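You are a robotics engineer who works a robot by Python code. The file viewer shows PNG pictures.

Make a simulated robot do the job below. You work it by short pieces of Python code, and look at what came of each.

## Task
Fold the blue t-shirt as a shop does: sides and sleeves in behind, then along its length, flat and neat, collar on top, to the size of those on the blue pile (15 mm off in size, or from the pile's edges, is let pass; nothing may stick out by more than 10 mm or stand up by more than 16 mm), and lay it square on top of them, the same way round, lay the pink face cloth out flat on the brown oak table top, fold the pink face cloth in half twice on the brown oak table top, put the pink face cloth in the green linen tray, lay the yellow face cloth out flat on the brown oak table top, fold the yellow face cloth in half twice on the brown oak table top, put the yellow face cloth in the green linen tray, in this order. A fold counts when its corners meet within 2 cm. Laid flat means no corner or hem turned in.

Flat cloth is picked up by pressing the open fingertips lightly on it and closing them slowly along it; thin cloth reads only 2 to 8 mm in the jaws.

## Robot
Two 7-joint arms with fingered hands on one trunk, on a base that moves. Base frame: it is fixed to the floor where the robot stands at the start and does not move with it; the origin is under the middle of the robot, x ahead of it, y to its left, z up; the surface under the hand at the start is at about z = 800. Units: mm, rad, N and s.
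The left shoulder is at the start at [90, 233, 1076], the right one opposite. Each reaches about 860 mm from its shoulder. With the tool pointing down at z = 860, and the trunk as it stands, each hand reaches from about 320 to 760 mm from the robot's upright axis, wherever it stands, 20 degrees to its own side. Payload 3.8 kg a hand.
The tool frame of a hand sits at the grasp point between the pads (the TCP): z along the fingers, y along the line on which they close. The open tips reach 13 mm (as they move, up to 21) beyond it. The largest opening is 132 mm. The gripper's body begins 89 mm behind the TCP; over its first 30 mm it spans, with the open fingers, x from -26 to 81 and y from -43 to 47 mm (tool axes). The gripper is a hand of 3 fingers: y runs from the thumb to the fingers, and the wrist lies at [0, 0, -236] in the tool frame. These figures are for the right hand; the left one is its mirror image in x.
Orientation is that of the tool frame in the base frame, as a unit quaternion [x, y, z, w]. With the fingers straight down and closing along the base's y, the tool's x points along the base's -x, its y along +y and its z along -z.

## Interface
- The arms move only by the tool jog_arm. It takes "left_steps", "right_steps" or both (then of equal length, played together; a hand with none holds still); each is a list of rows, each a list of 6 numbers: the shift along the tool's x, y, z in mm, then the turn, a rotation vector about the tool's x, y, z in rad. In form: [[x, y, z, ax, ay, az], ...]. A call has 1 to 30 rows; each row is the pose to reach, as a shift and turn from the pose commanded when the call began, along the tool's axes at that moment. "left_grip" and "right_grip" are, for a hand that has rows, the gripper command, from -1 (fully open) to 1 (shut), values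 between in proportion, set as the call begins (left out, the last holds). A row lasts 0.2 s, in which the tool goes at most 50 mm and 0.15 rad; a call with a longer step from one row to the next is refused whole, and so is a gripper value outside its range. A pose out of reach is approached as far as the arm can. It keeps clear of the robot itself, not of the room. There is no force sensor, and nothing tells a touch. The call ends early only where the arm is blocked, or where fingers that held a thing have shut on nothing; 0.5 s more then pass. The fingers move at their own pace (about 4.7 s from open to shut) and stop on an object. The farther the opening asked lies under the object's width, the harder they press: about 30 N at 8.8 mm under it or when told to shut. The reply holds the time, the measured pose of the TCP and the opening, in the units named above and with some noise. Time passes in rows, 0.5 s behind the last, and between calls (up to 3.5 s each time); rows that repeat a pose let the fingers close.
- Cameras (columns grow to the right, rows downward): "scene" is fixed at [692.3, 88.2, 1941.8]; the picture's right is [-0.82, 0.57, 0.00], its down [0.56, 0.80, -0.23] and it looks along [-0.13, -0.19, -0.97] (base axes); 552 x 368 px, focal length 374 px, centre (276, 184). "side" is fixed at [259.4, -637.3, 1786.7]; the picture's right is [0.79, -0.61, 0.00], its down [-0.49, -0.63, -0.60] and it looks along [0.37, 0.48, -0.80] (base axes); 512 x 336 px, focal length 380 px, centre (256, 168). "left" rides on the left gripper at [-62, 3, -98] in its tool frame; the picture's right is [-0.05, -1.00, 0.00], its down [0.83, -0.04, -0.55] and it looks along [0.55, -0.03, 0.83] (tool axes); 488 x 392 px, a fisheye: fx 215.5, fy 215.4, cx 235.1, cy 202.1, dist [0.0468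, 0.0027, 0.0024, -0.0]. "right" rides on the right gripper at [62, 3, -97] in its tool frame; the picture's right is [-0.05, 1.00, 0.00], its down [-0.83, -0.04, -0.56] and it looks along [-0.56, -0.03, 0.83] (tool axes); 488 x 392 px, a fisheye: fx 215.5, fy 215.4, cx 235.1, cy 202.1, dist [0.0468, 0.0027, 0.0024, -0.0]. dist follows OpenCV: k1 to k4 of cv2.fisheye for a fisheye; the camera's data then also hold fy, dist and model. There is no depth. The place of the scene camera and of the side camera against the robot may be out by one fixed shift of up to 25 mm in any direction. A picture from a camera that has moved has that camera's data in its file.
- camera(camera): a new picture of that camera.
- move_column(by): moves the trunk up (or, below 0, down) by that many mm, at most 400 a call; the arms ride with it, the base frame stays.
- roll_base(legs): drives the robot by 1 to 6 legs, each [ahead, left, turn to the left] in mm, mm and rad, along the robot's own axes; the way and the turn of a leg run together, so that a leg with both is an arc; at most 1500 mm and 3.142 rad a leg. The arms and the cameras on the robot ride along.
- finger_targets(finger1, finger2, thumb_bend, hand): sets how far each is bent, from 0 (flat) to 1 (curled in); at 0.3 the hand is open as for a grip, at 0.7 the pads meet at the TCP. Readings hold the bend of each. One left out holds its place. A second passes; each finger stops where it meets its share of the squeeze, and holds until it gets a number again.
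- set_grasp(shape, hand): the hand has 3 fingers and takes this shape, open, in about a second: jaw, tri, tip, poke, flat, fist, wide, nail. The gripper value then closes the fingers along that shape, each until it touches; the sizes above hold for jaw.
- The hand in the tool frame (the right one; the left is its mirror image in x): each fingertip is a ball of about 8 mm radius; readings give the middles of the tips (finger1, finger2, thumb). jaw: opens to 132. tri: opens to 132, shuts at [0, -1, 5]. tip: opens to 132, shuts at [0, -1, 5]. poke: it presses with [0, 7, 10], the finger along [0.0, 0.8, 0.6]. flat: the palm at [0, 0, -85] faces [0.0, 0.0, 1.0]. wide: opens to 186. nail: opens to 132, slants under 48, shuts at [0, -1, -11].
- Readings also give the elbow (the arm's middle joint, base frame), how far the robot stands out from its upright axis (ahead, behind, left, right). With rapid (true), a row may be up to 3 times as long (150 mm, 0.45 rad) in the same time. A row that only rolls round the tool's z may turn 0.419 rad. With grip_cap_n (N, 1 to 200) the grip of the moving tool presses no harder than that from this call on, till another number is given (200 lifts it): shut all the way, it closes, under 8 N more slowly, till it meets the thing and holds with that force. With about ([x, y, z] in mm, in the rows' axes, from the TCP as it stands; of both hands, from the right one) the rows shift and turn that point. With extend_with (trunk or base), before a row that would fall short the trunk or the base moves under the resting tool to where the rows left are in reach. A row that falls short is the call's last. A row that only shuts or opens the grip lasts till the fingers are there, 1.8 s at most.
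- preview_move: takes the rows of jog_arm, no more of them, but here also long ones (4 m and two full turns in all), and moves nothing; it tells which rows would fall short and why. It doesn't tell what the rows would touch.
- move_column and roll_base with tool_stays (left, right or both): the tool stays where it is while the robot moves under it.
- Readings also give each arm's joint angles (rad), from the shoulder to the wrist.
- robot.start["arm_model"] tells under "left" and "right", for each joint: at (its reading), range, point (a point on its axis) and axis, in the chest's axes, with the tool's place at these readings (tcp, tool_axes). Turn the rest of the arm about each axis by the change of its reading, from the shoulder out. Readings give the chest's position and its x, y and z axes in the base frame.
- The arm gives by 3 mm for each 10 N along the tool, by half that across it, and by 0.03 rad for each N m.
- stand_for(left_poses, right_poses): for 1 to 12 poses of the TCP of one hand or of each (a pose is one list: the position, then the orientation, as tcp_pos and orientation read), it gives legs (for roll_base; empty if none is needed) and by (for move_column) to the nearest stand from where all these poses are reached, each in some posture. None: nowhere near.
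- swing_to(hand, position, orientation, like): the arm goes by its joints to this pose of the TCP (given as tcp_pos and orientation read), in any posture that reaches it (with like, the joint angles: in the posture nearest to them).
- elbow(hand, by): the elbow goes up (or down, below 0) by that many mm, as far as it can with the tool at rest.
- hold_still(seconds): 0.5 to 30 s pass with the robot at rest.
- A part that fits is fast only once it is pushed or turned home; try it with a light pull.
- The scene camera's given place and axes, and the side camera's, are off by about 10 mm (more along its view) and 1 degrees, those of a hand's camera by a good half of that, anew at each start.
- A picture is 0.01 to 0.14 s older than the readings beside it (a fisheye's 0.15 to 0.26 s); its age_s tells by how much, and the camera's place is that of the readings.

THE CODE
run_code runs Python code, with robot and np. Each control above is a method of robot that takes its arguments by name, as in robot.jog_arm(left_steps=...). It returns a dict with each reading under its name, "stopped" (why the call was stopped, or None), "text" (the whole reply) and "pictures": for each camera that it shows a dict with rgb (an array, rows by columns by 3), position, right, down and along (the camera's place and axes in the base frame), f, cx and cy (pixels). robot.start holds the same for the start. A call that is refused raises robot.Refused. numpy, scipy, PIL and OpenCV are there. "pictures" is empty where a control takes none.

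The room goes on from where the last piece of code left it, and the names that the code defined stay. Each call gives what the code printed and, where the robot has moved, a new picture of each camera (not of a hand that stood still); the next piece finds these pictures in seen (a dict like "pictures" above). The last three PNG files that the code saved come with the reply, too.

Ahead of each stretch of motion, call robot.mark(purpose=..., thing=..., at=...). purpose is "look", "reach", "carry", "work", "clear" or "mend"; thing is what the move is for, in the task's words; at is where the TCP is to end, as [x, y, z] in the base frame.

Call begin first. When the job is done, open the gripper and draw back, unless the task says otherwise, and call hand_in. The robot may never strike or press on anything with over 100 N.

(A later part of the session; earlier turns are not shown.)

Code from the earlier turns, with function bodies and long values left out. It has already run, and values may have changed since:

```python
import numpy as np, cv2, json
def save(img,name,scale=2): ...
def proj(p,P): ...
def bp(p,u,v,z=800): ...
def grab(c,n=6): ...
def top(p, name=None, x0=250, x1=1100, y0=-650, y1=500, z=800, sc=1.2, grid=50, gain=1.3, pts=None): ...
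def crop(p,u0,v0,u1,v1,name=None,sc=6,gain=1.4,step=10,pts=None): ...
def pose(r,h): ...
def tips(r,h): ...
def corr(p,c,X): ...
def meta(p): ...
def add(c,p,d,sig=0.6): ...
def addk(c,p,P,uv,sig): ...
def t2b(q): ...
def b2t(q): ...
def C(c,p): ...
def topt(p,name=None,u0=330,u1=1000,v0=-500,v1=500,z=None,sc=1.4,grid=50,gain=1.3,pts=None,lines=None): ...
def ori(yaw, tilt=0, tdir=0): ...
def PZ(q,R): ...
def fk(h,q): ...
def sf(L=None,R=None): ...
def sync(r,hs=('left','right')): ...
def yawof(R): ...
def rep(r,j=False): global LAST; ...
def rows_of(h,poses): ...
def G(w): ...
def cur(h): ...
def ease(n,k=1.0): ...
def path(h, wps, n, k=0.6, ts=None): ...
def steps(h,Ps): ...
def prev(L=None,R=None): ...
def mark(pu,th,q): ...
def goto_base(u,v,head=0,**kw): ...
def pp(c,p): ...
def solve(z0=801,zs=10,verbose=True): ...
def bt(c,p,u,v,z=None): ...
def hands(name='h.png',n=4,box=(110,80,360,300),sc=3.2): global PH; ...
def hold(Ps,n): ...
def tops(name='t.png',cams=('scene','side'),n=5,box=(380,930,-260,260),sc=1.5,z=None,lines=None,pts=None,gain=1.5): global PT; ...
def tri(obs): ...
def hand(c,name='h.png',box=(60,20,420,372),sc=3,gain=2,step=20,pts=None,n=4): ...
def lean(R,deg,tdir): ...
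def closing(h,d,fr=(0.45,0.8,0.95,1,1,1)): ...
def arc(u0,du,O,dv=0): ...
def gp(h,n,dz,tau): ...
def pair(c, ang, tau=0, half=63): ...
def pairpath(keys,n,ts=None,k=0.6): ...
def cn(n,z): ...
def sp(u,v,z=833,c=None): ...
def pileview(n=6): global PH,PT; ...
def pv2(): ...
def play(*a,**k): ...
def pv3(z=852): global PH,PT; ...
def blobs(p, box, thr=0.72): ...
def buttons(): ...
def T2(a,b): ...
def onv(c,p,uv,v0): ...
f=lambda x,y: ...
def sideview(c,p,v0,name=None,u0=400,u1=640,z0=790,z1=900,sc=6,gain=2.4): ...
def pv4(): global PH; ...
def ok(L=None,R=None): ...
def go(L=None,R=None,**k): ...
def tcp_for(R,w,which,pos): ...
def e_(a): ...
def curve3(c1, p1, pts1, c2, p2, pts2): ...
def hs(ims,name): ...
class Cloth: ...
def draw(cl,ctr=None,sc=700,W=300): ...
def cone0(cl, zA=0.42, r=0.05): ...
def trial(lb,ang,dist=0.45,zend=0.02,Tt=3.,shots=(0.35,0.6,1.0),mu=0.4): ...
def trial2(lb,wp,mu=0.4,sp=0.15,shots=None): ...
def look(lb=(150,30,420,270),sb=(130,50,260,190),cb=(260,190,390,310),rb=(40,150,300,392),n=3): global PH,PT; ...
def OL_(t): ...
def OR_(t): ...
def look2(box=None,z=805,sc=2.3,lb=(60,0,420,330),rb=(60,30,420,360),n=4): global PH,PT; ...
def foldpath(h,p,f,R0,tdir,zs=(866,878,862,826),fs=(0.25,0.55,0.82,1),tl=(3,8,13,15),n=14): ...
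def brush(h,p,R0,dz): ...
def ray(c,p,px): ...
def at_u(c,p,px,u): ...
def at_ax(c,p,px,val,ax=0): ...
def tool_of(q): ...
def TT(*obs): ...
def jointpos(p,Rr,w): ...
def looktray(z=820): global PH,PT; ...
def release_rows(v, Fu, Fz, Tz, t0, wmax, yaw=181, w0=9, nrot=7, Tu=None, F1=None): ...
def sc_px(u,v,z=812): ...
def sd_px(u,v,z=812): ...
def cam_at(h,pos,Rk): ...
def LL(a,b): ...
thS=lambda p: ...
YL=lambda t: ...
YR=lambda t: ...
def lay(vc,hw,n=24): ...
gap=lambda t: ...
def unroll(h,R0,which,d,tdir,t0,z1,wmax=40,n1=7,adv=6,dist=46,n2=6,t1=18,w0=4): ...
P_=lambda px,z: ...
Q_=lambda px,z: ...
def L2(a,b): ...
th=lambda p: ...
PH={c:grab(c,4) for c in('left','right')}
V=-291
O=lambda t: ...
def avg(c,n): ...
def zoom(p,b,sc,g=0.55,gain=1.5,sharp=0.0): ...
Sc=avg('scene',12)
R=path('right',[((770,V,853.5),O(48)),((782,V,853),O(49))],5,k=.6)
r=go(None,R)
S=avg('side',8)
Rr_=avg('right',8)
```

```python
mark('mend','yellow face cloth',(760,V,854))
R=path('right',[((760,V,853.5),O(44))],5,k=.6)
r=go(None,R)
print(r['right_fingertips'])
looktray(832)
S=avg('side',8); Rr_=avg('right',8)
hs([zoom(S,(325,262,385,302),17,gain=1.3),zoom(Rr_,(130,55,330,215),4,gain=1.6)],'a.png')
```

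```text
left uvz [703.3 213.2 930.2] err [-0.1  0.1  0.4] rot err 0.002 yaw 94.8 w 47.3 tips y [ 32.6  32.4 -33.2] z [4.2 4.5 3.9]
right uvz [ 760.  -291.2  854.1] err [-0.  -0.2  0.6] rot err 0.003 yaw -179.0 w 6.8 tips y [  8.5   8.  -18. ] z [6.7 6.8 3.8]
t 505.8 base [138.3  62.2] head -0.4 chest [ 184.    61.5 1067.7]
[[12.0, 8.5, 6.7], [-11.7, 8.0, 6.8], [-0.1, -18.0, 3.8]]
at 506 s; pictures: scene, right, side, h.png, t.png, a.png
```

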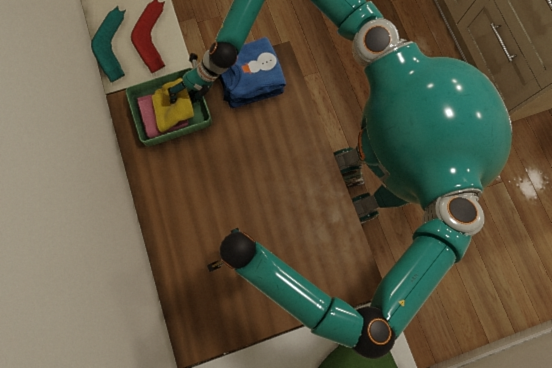

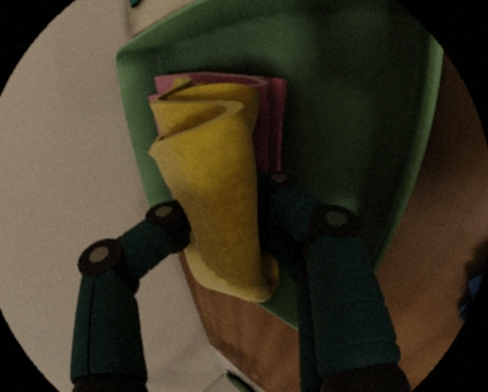

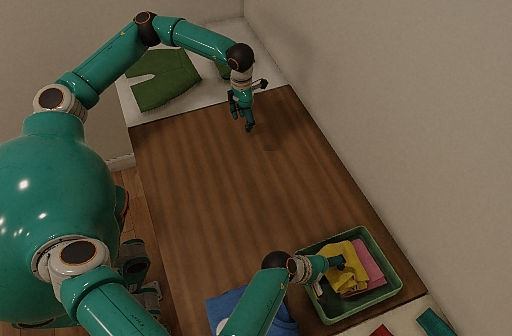

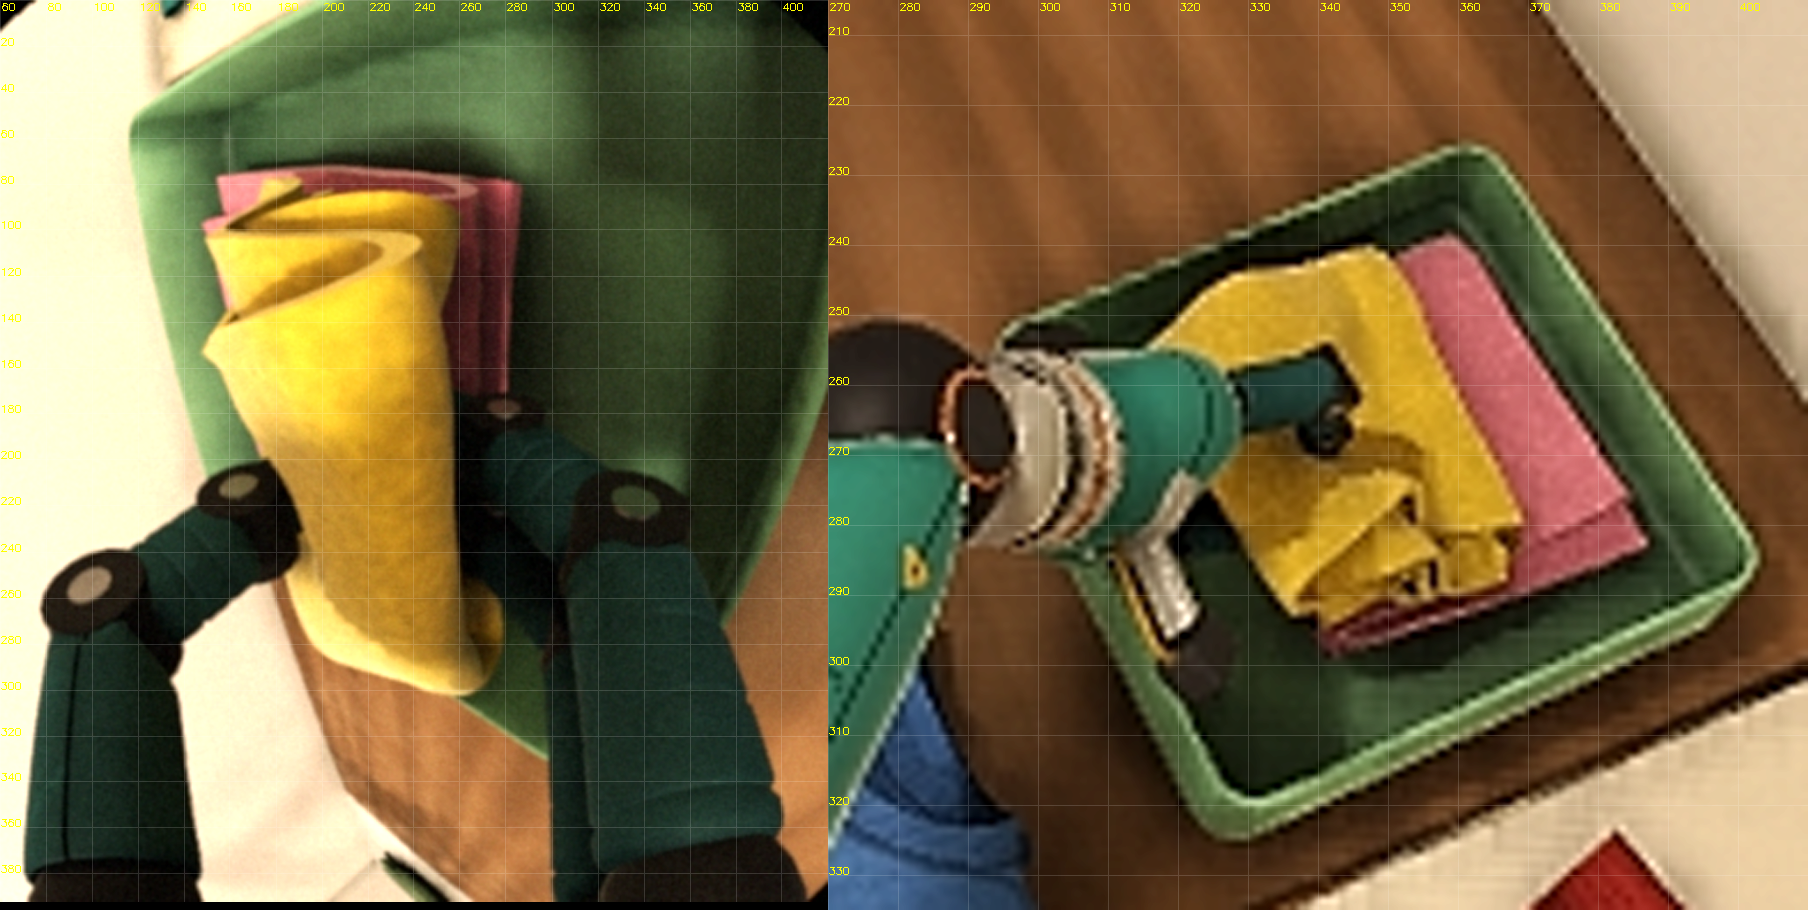

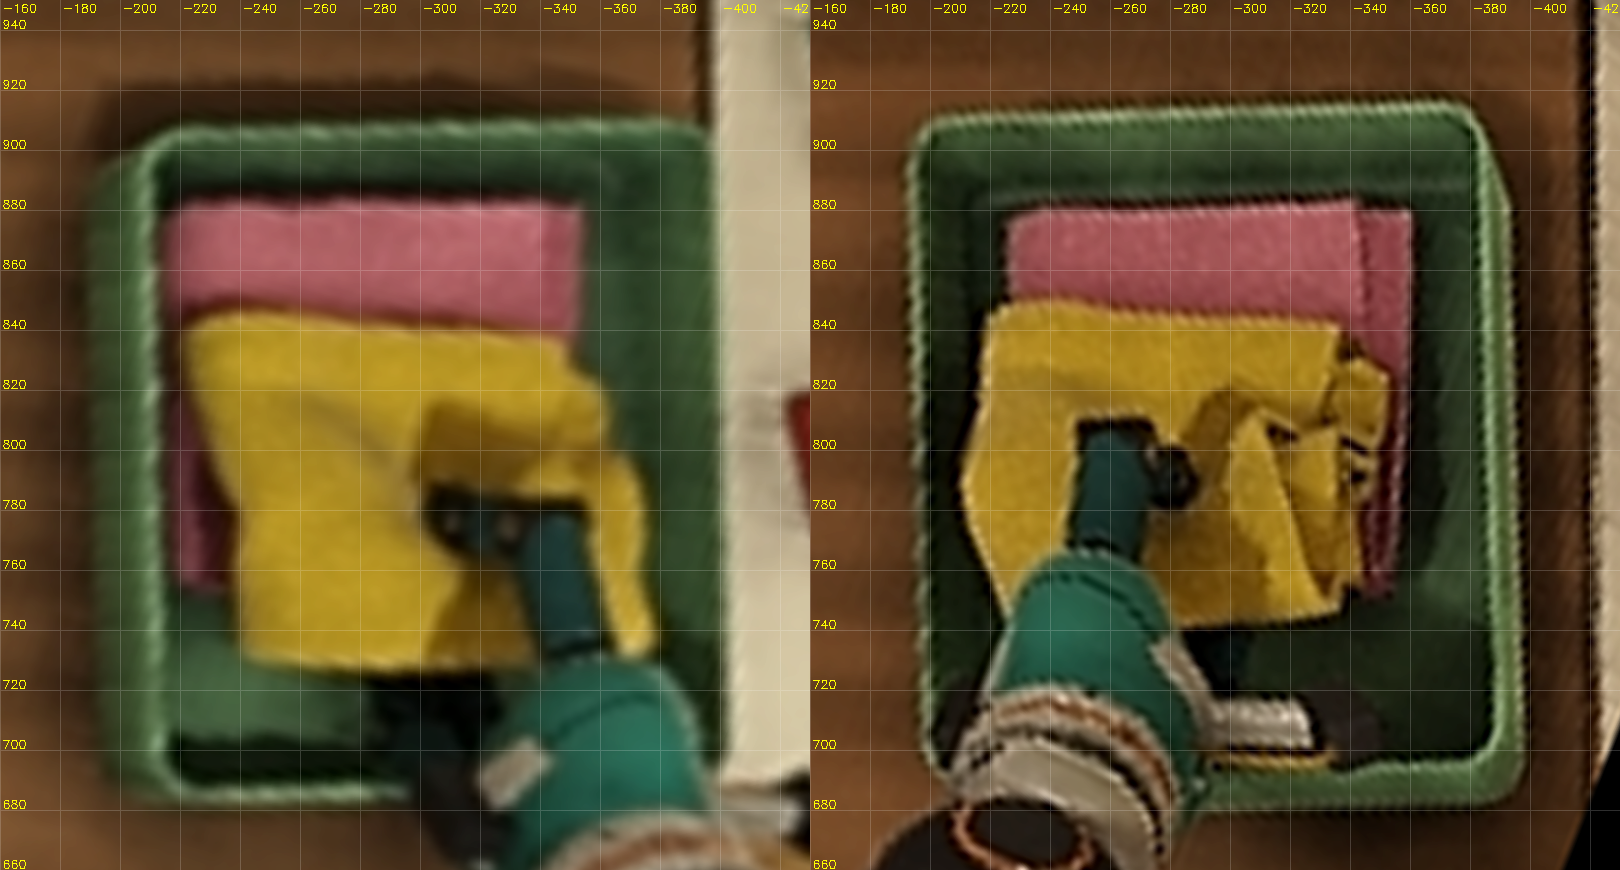

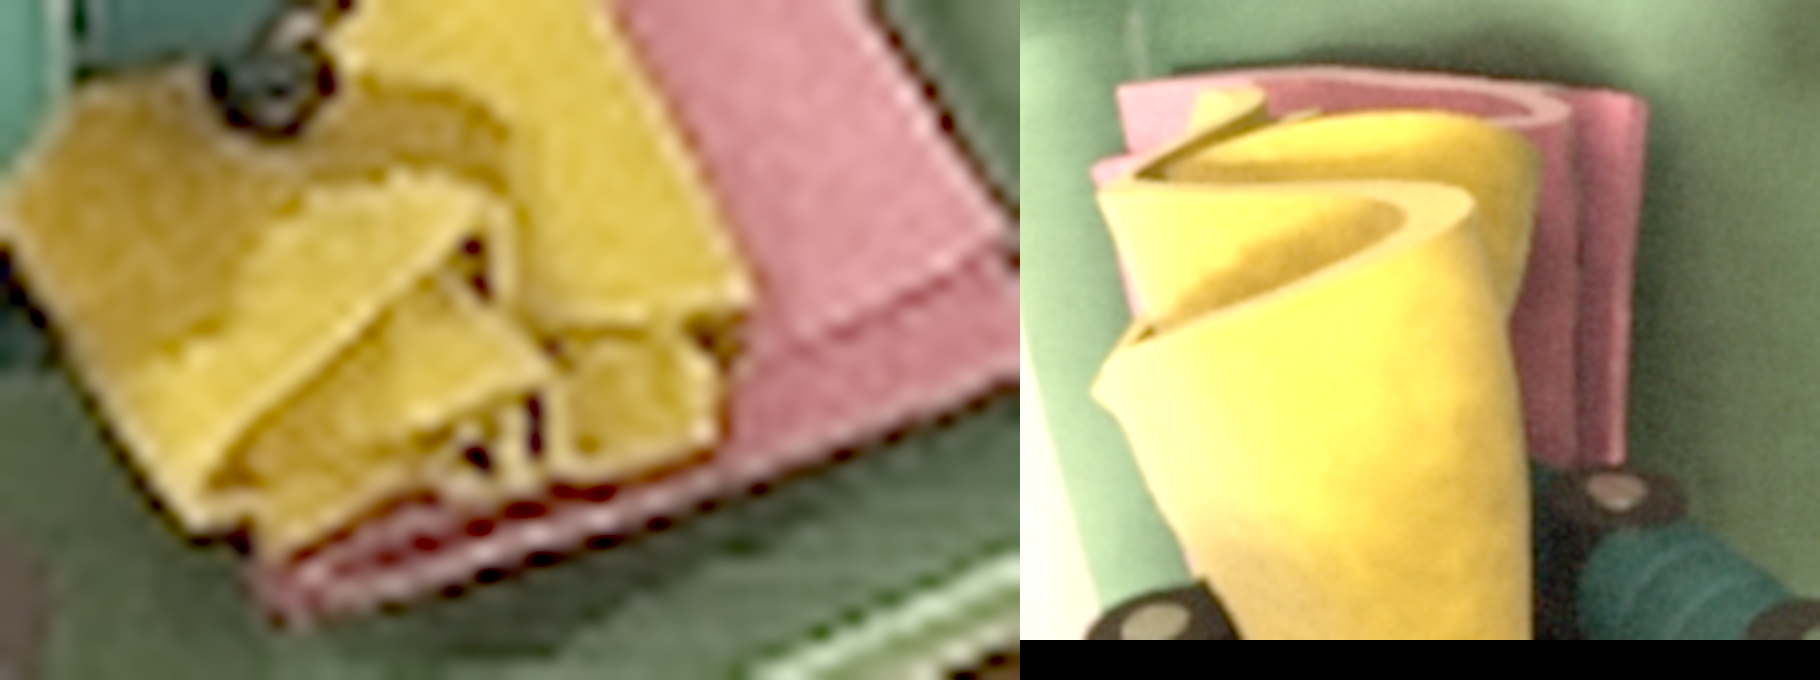

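```python
Tu,Tz=806,842
R2=release_rows(V,758.9,843,Tz,44,48,Tu=Tu,F1=844)[:7]
wmax=98; n=int(np.ceil((wmax-9)/5.6))+1
for i in range(8,n+1):
    w=min(wmax,9+5.6*i); a=(w-48.2)/(wmax-48.2); Fz=843+22*a**1.4
    Rk=ori(181,np.degrees(np.arcsin((Tz-Fz)/(w+17))),1)
    R2.append((tcp_for(Rk,w,'thumb',(Tu,V,Tz)),Rk))
for i,(p,q) in enumerate(R2):
    w=min(wmax,9+5.6*(i+1)); print(i,p.round(1),'F',(p+b2t(q.apply([0,w/2+8,5]))).round(1),'T',(p+b2t(q.apply([0,-w/2-9,4]))).round(1))
print(steps('right',R2),ok(None,R2))
```

```text
0 [ 766.8 -290.8  857.4] F [ 758.1 -291.   843.9] T [ 781.9 -290.6  864.7]
1 [ 769.  -290.8  857.8] F [ 756.5 -291.   843.7] T [ 787.2 -290.5  864.8]
2 [ 771.  -290.7  857.1] F [ 754.3 -291.   843.6] T [ 792.5 -290.3  862.9]
3 [ 772.7 -290.6  855.4] F [ 751.6 -291.   843.4] T [ 797.4 -290.2  859.1]
4 [ 773.7 -290.6  852.9] F [ 748.5 -291.   843.3] T [ 801.4 -290.1  853.8]
5 [ 773.8 -290.5  850.1] F [ 744.9 -291.   843.1] T [ 804.3 -290.   848.1]
6 [ 773.1 -290.4  847.5] F [ 740.9 -291.   843. ] T [ 806.1 -289.9  843. ]
7 [ 770.2 -291.6  847. ] F [ 735.2 -292.2  843. ] T [ 806. -291.  842.]
8 [ 767.5 -291.7  847.9] F [ 729.7 -292.3  844.7] T [ 806. -291.  842.]
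9 [ 764.9 -291.7  848.9] F [ 724.1 -292.4  846.8] T [ 806. -291.  842.]
10 [ 762.3 -291.8  850.1] F [ 718.7 -292.5  849.2] T [ 806. -291.  842.]
11 [ 759.7 -291.8  851.4] F [ 713.3 -292.6  851.8] T [ 806. -291.  842.]
12 [ 757.1 -291.9  852.9] F [ 708.  -292.7  854.7] T [ 806. -291.  842.]
13 [ 754.6 -291.9  854.4] F [ 702.8 -292.8  857.7] T [ 806. -291.  842.]
14 [ 752.2 -291.9  856. ] F [ 697.7 -292.9  861. ] T [ 806. -291.  842.]
15 [ 750.  -292.   857.5] F [ 693.1 -293.   864. ] T [ 806. -291.  842.]
16 [ 750.  -292.   857.5] F [ 693.1 -293.   864. ] T [ 806. -291.  842.]
(np.float64(7.8213448571548465), 0.1365689200415567) True
at 506 s; pictures: scene, side
```

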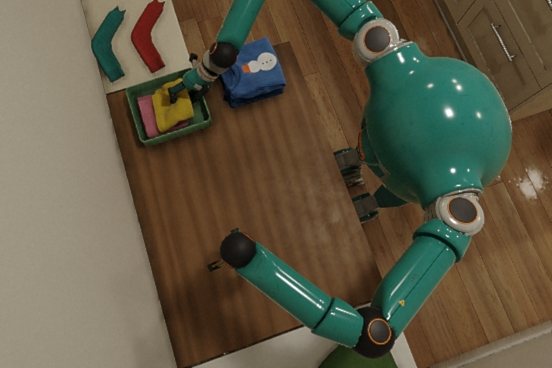

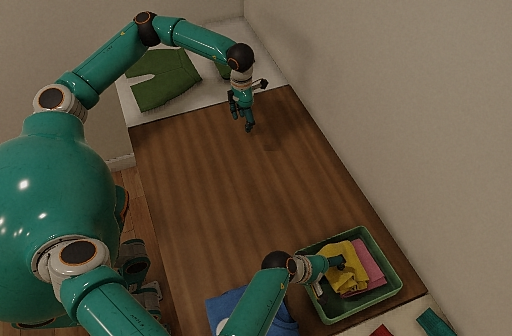

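```python
R2=[(p+np.array([0,1.1 if i>=7 else 0,0]),q) for i,(p,q) in enumerate(R2)]
mark('clear','yellow face cloth',(750,V,857.5))
r=go(None,R2,wr=98)
print(r['right_joint angles'],r['right_fingertips'])
looktray(832)
S=avg('side',8); Rr_=avg('right',8)
hs([zoom(S,(305,235,395,315),10,gain=1.3),zoom(Rr_,(90,30,390,330),3,gain=1.6)],'a.png')
```

```text
left uvz [703.3 213.1 930.1] err [-0.1 -0.   0.3] rot err 0.000 yaw 94.8 w 47.3 tips y [ 32.6  32.4 -33.2] z [4.2 4.5 3.9]
right uvz [ 750.1 -291.   857.8] err [ 0.1 -0.2  0.3] rot err 0.002 yaw -179.1 w 97.5 tips y [ 56.9  57.6 -57.6] z [5.1 5.  4.3]
t 509.4 base [138.2  62.1] head -0.4 chest [ 184.    61.4 1068.5]
[1.993, 1.079, -1.553, 0.937, 1.861, -1.667, -2.887] [[12.3, 56.9, 5.1], [-11.5, 57.6, 5.0], [0.4, -57.6, 4.3]]
at 509 s; pictures: scene, right, side, h.png, t.png, a.png
```

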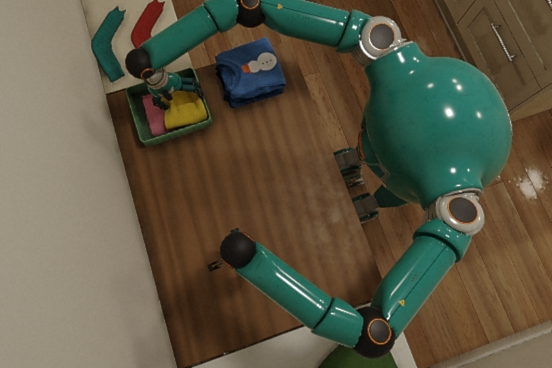

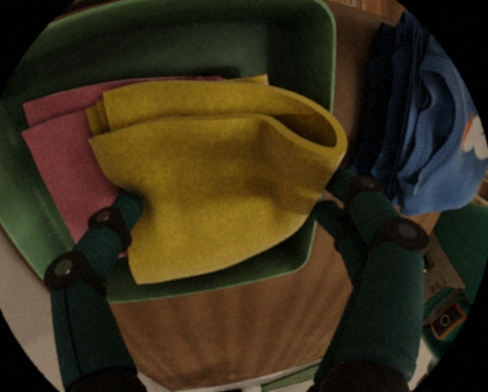

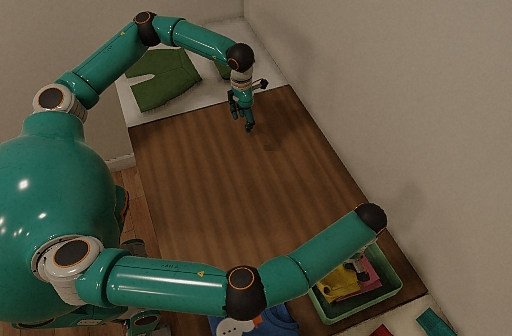

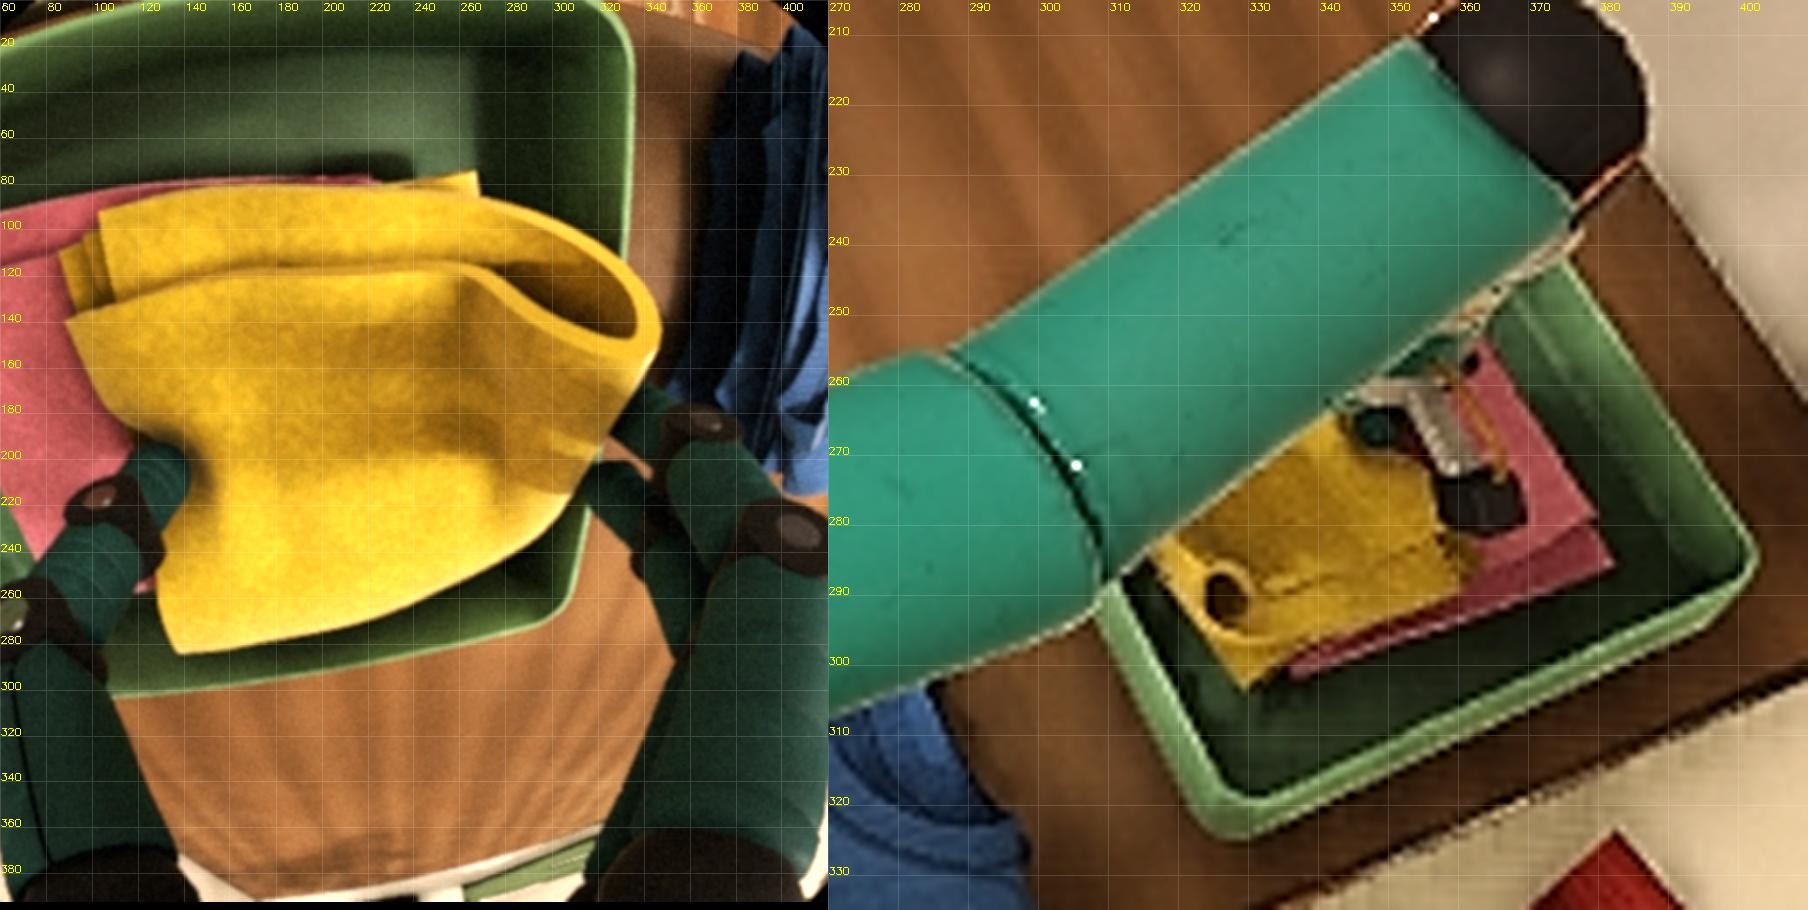

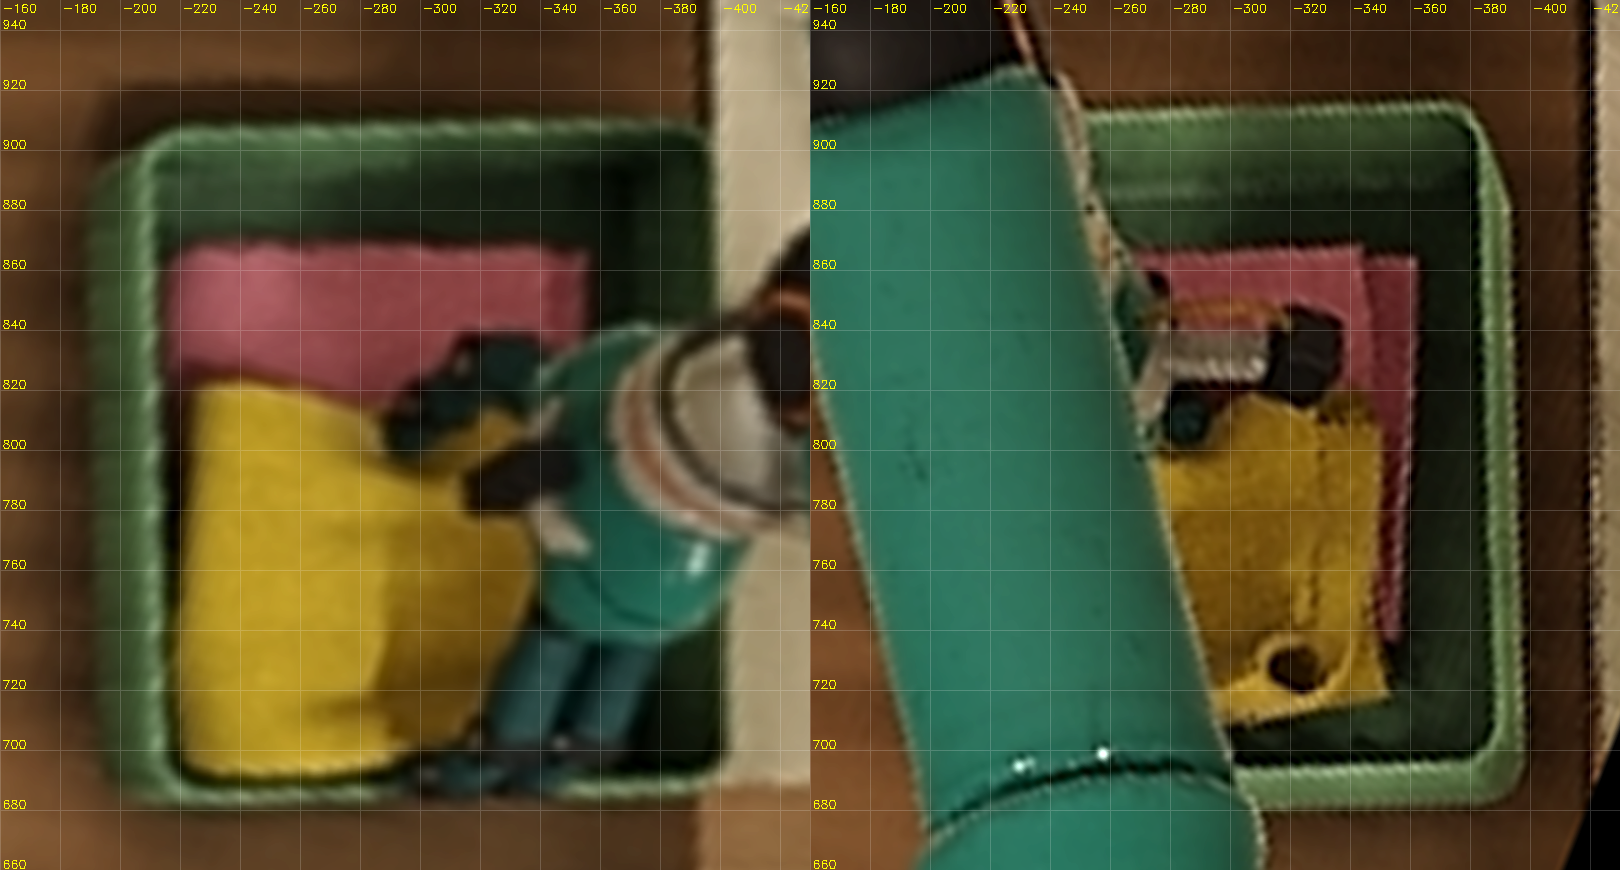

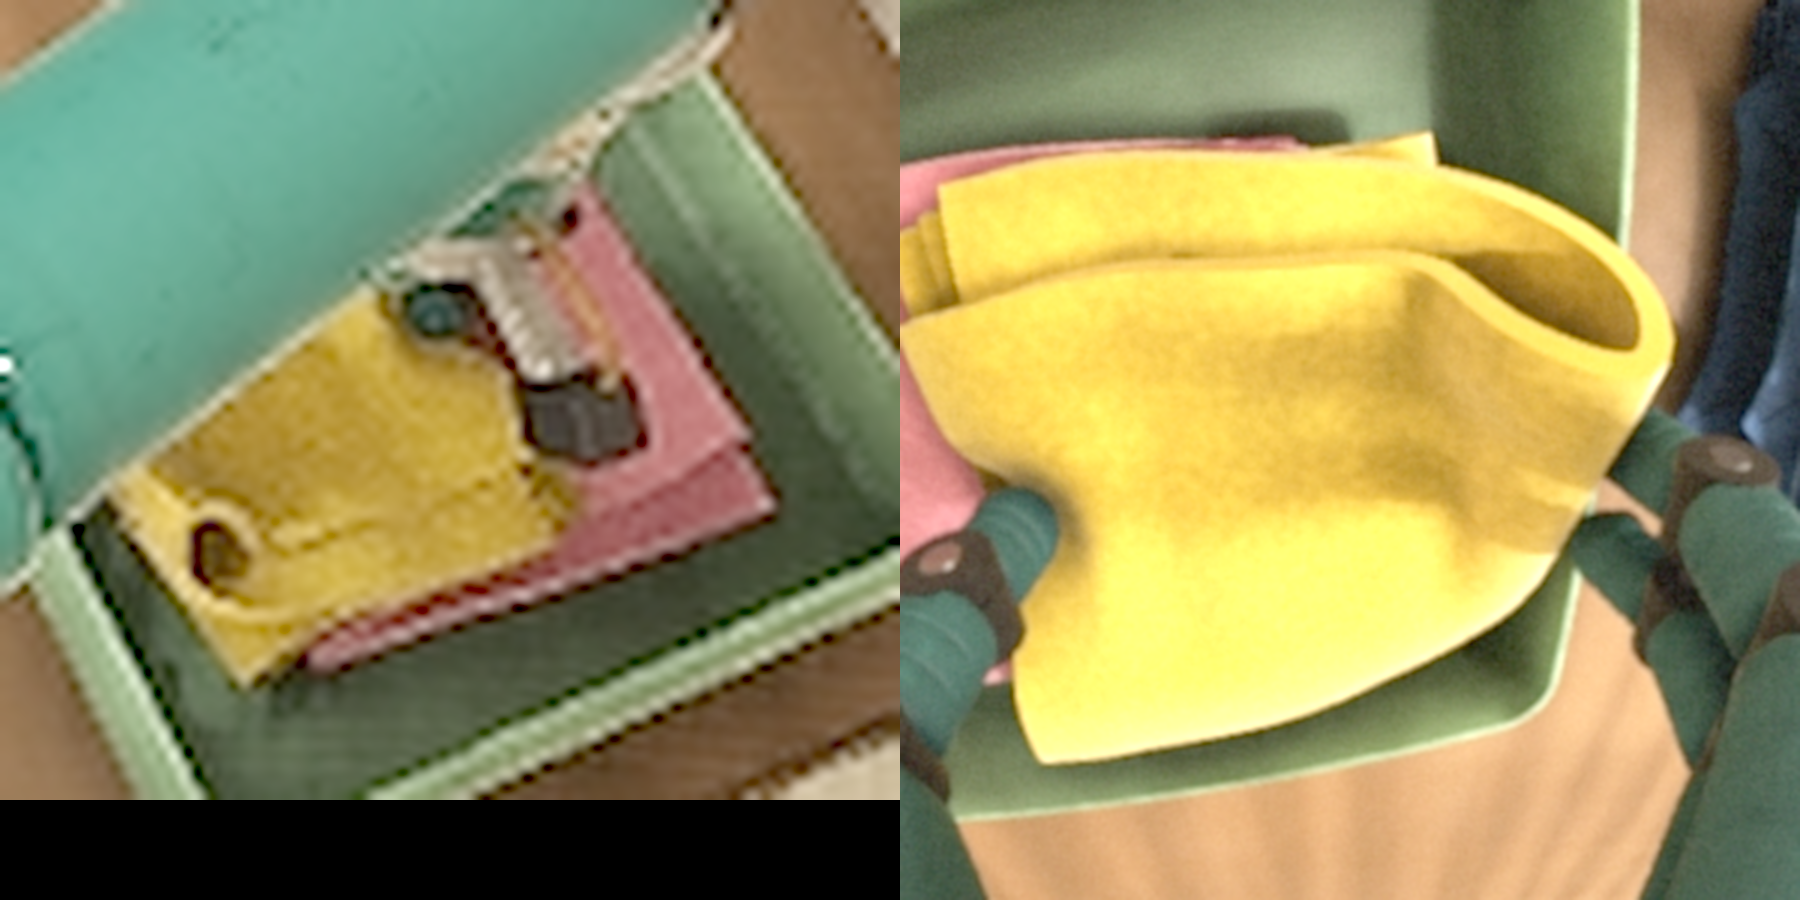

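```python
Rr_=avg('right',14); PH['right']=Rr_
hs([zoom(Rr_,(10,70,170,290),4,gain=1.6),zoom(Rr_,(240,60,400,280),4,gain=1.7)],'a.png')
crop(Rr_,10,80,150,220,'h.png',sc=7,gain=2.6,step=10)
for n,p,z in(('C',(86,110),826),('D',(94,104),831),('A',(102,92),836),('B',(88,140),841),('spine',(137,284),838),('pinkB',(22,131),822),('pinkA',(25,104),816),('lowtube',(266,75),810),('Bedge at thumb',(122,193),838)):
    print(n,bt('right',Rr_,*p,z).round(1))
print('thumb',proj(C('right',Rr_),t2b([806,-290,842.])),proj(C('right',Rr_),t2b([806,-290,834.])))
```

```text
C [ 822.1 -346.8  826. ]
D [ 814.2 -349.2  831. ]
A [ 806.4 -354.4  836. ]
B [ 818.2 -332.4  841. ]
spine [ 828.  -212.4  838. ]
pinkB [ 874.3 -345.8  822. ]
pinkA [ 870.1 -361.6  816. ]
lowtube [ 713.  -353.3  810. ]
Bedge at thumb [ 809.5 -297.   838. ]
thumb [129.5 205.6] [132.  198.5]
at 509 s; pictures: a.png, h.png
```

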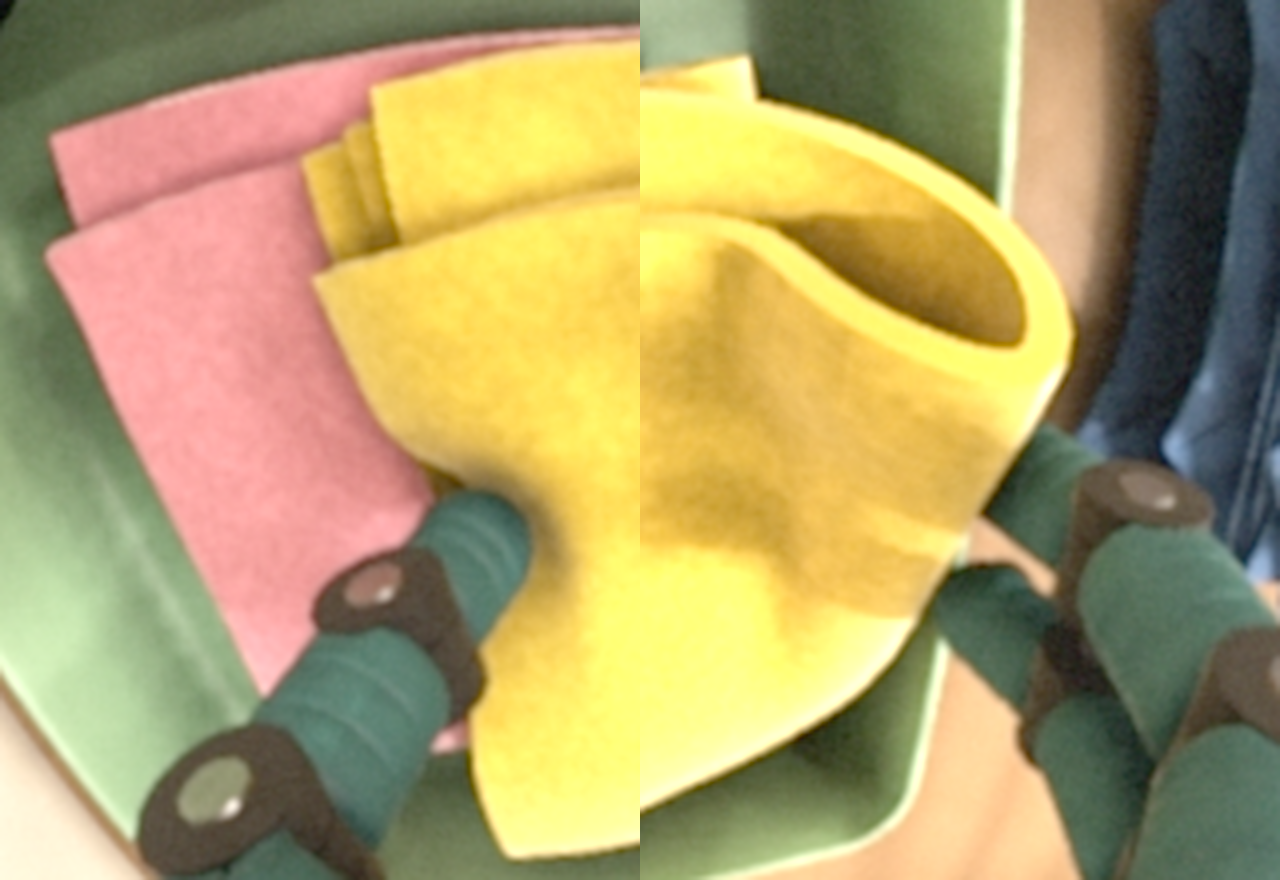

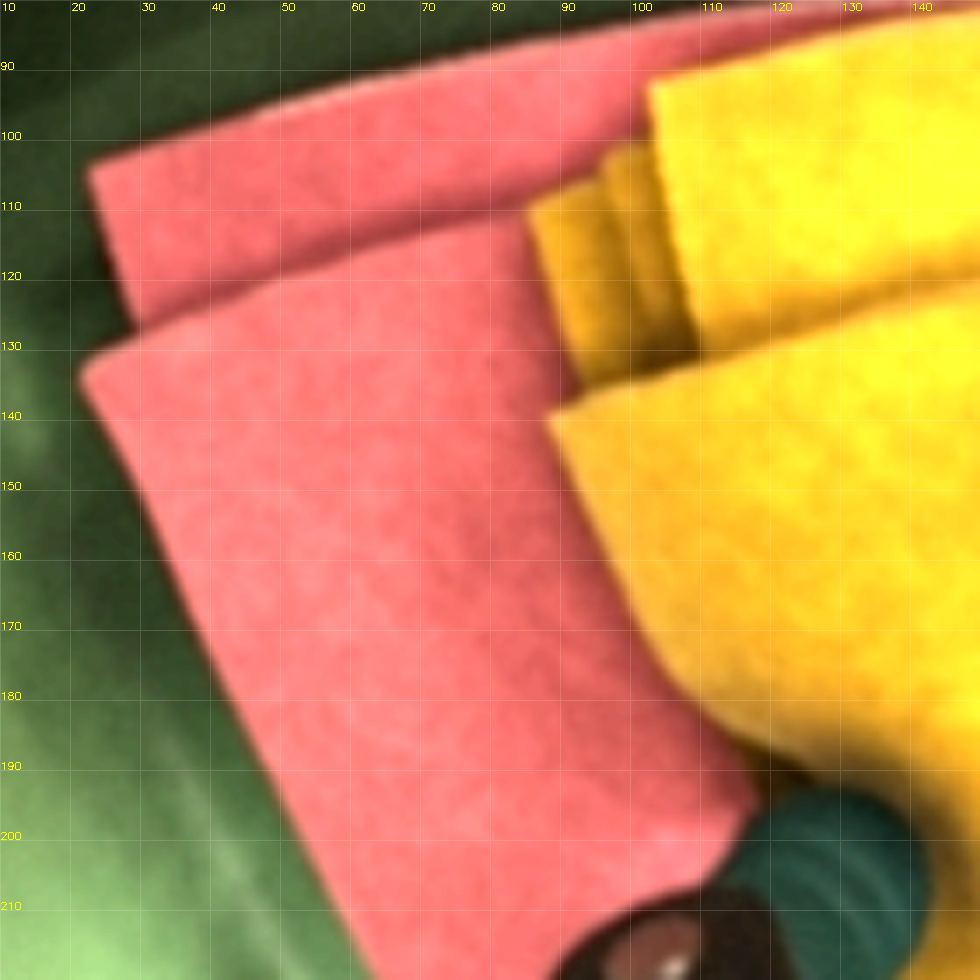

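```python
R=[]
for i in range(1,5):
    w=min(115,98+5.6*i); Tu_=806+(w-98); Tz_=842-0.3*min(i,3)
    Rk=ori(181,np.degrees(np.arcsin((Tz_-864)/(w+17))),1)
    R.append((tcp_for(Rk,w,'thumb',(Tu_,V+1.1,Tz_)),Rk))
mark('mend','yellow face cloth',R[-1][0])
r=go(None,R,wr=115)
print(r['right_joint angles'],r['right_fingertips'])
looktray(832)
S=avg('side',8); Rr_=avg('right',8)
hs([zoom(S,(305,235,395,315),10,gain=1.3),zoom(Rr_,(10,30,390,330),2.6,gain=1.6)],'a.png')
```

```text
left uvz [703.3 213.1 930.1] err [-0.1 -0.   0.3] rot err 0.000 yaw 94.8 w 47.3 tips y [ 32.6  32.4 -33.2] z [4.2 4.5 3.9]
right uvz [ 758.  -291.1  856.8] err [-0.2 -0.   0.2] rot err 0.004 yaw -179.0 w 112.5 tips y [ 64.8  66.3 -65.8] z [4.5 4.4 3.6]
t 510.3 base [138.2  62.1] head -0.4 chest [ 184.    61.2 1068.5]
[1.991, 1.068, -1.548, 0.918, 1.848, -1.648, -2.896] [[12.3, 64.8, 4.5], [-11.7, 66.3, 4.4], [1.0, -65.8, 3.6]]
at 510 s; pictures: scene, right, side, h.png, t.png, a.png
```

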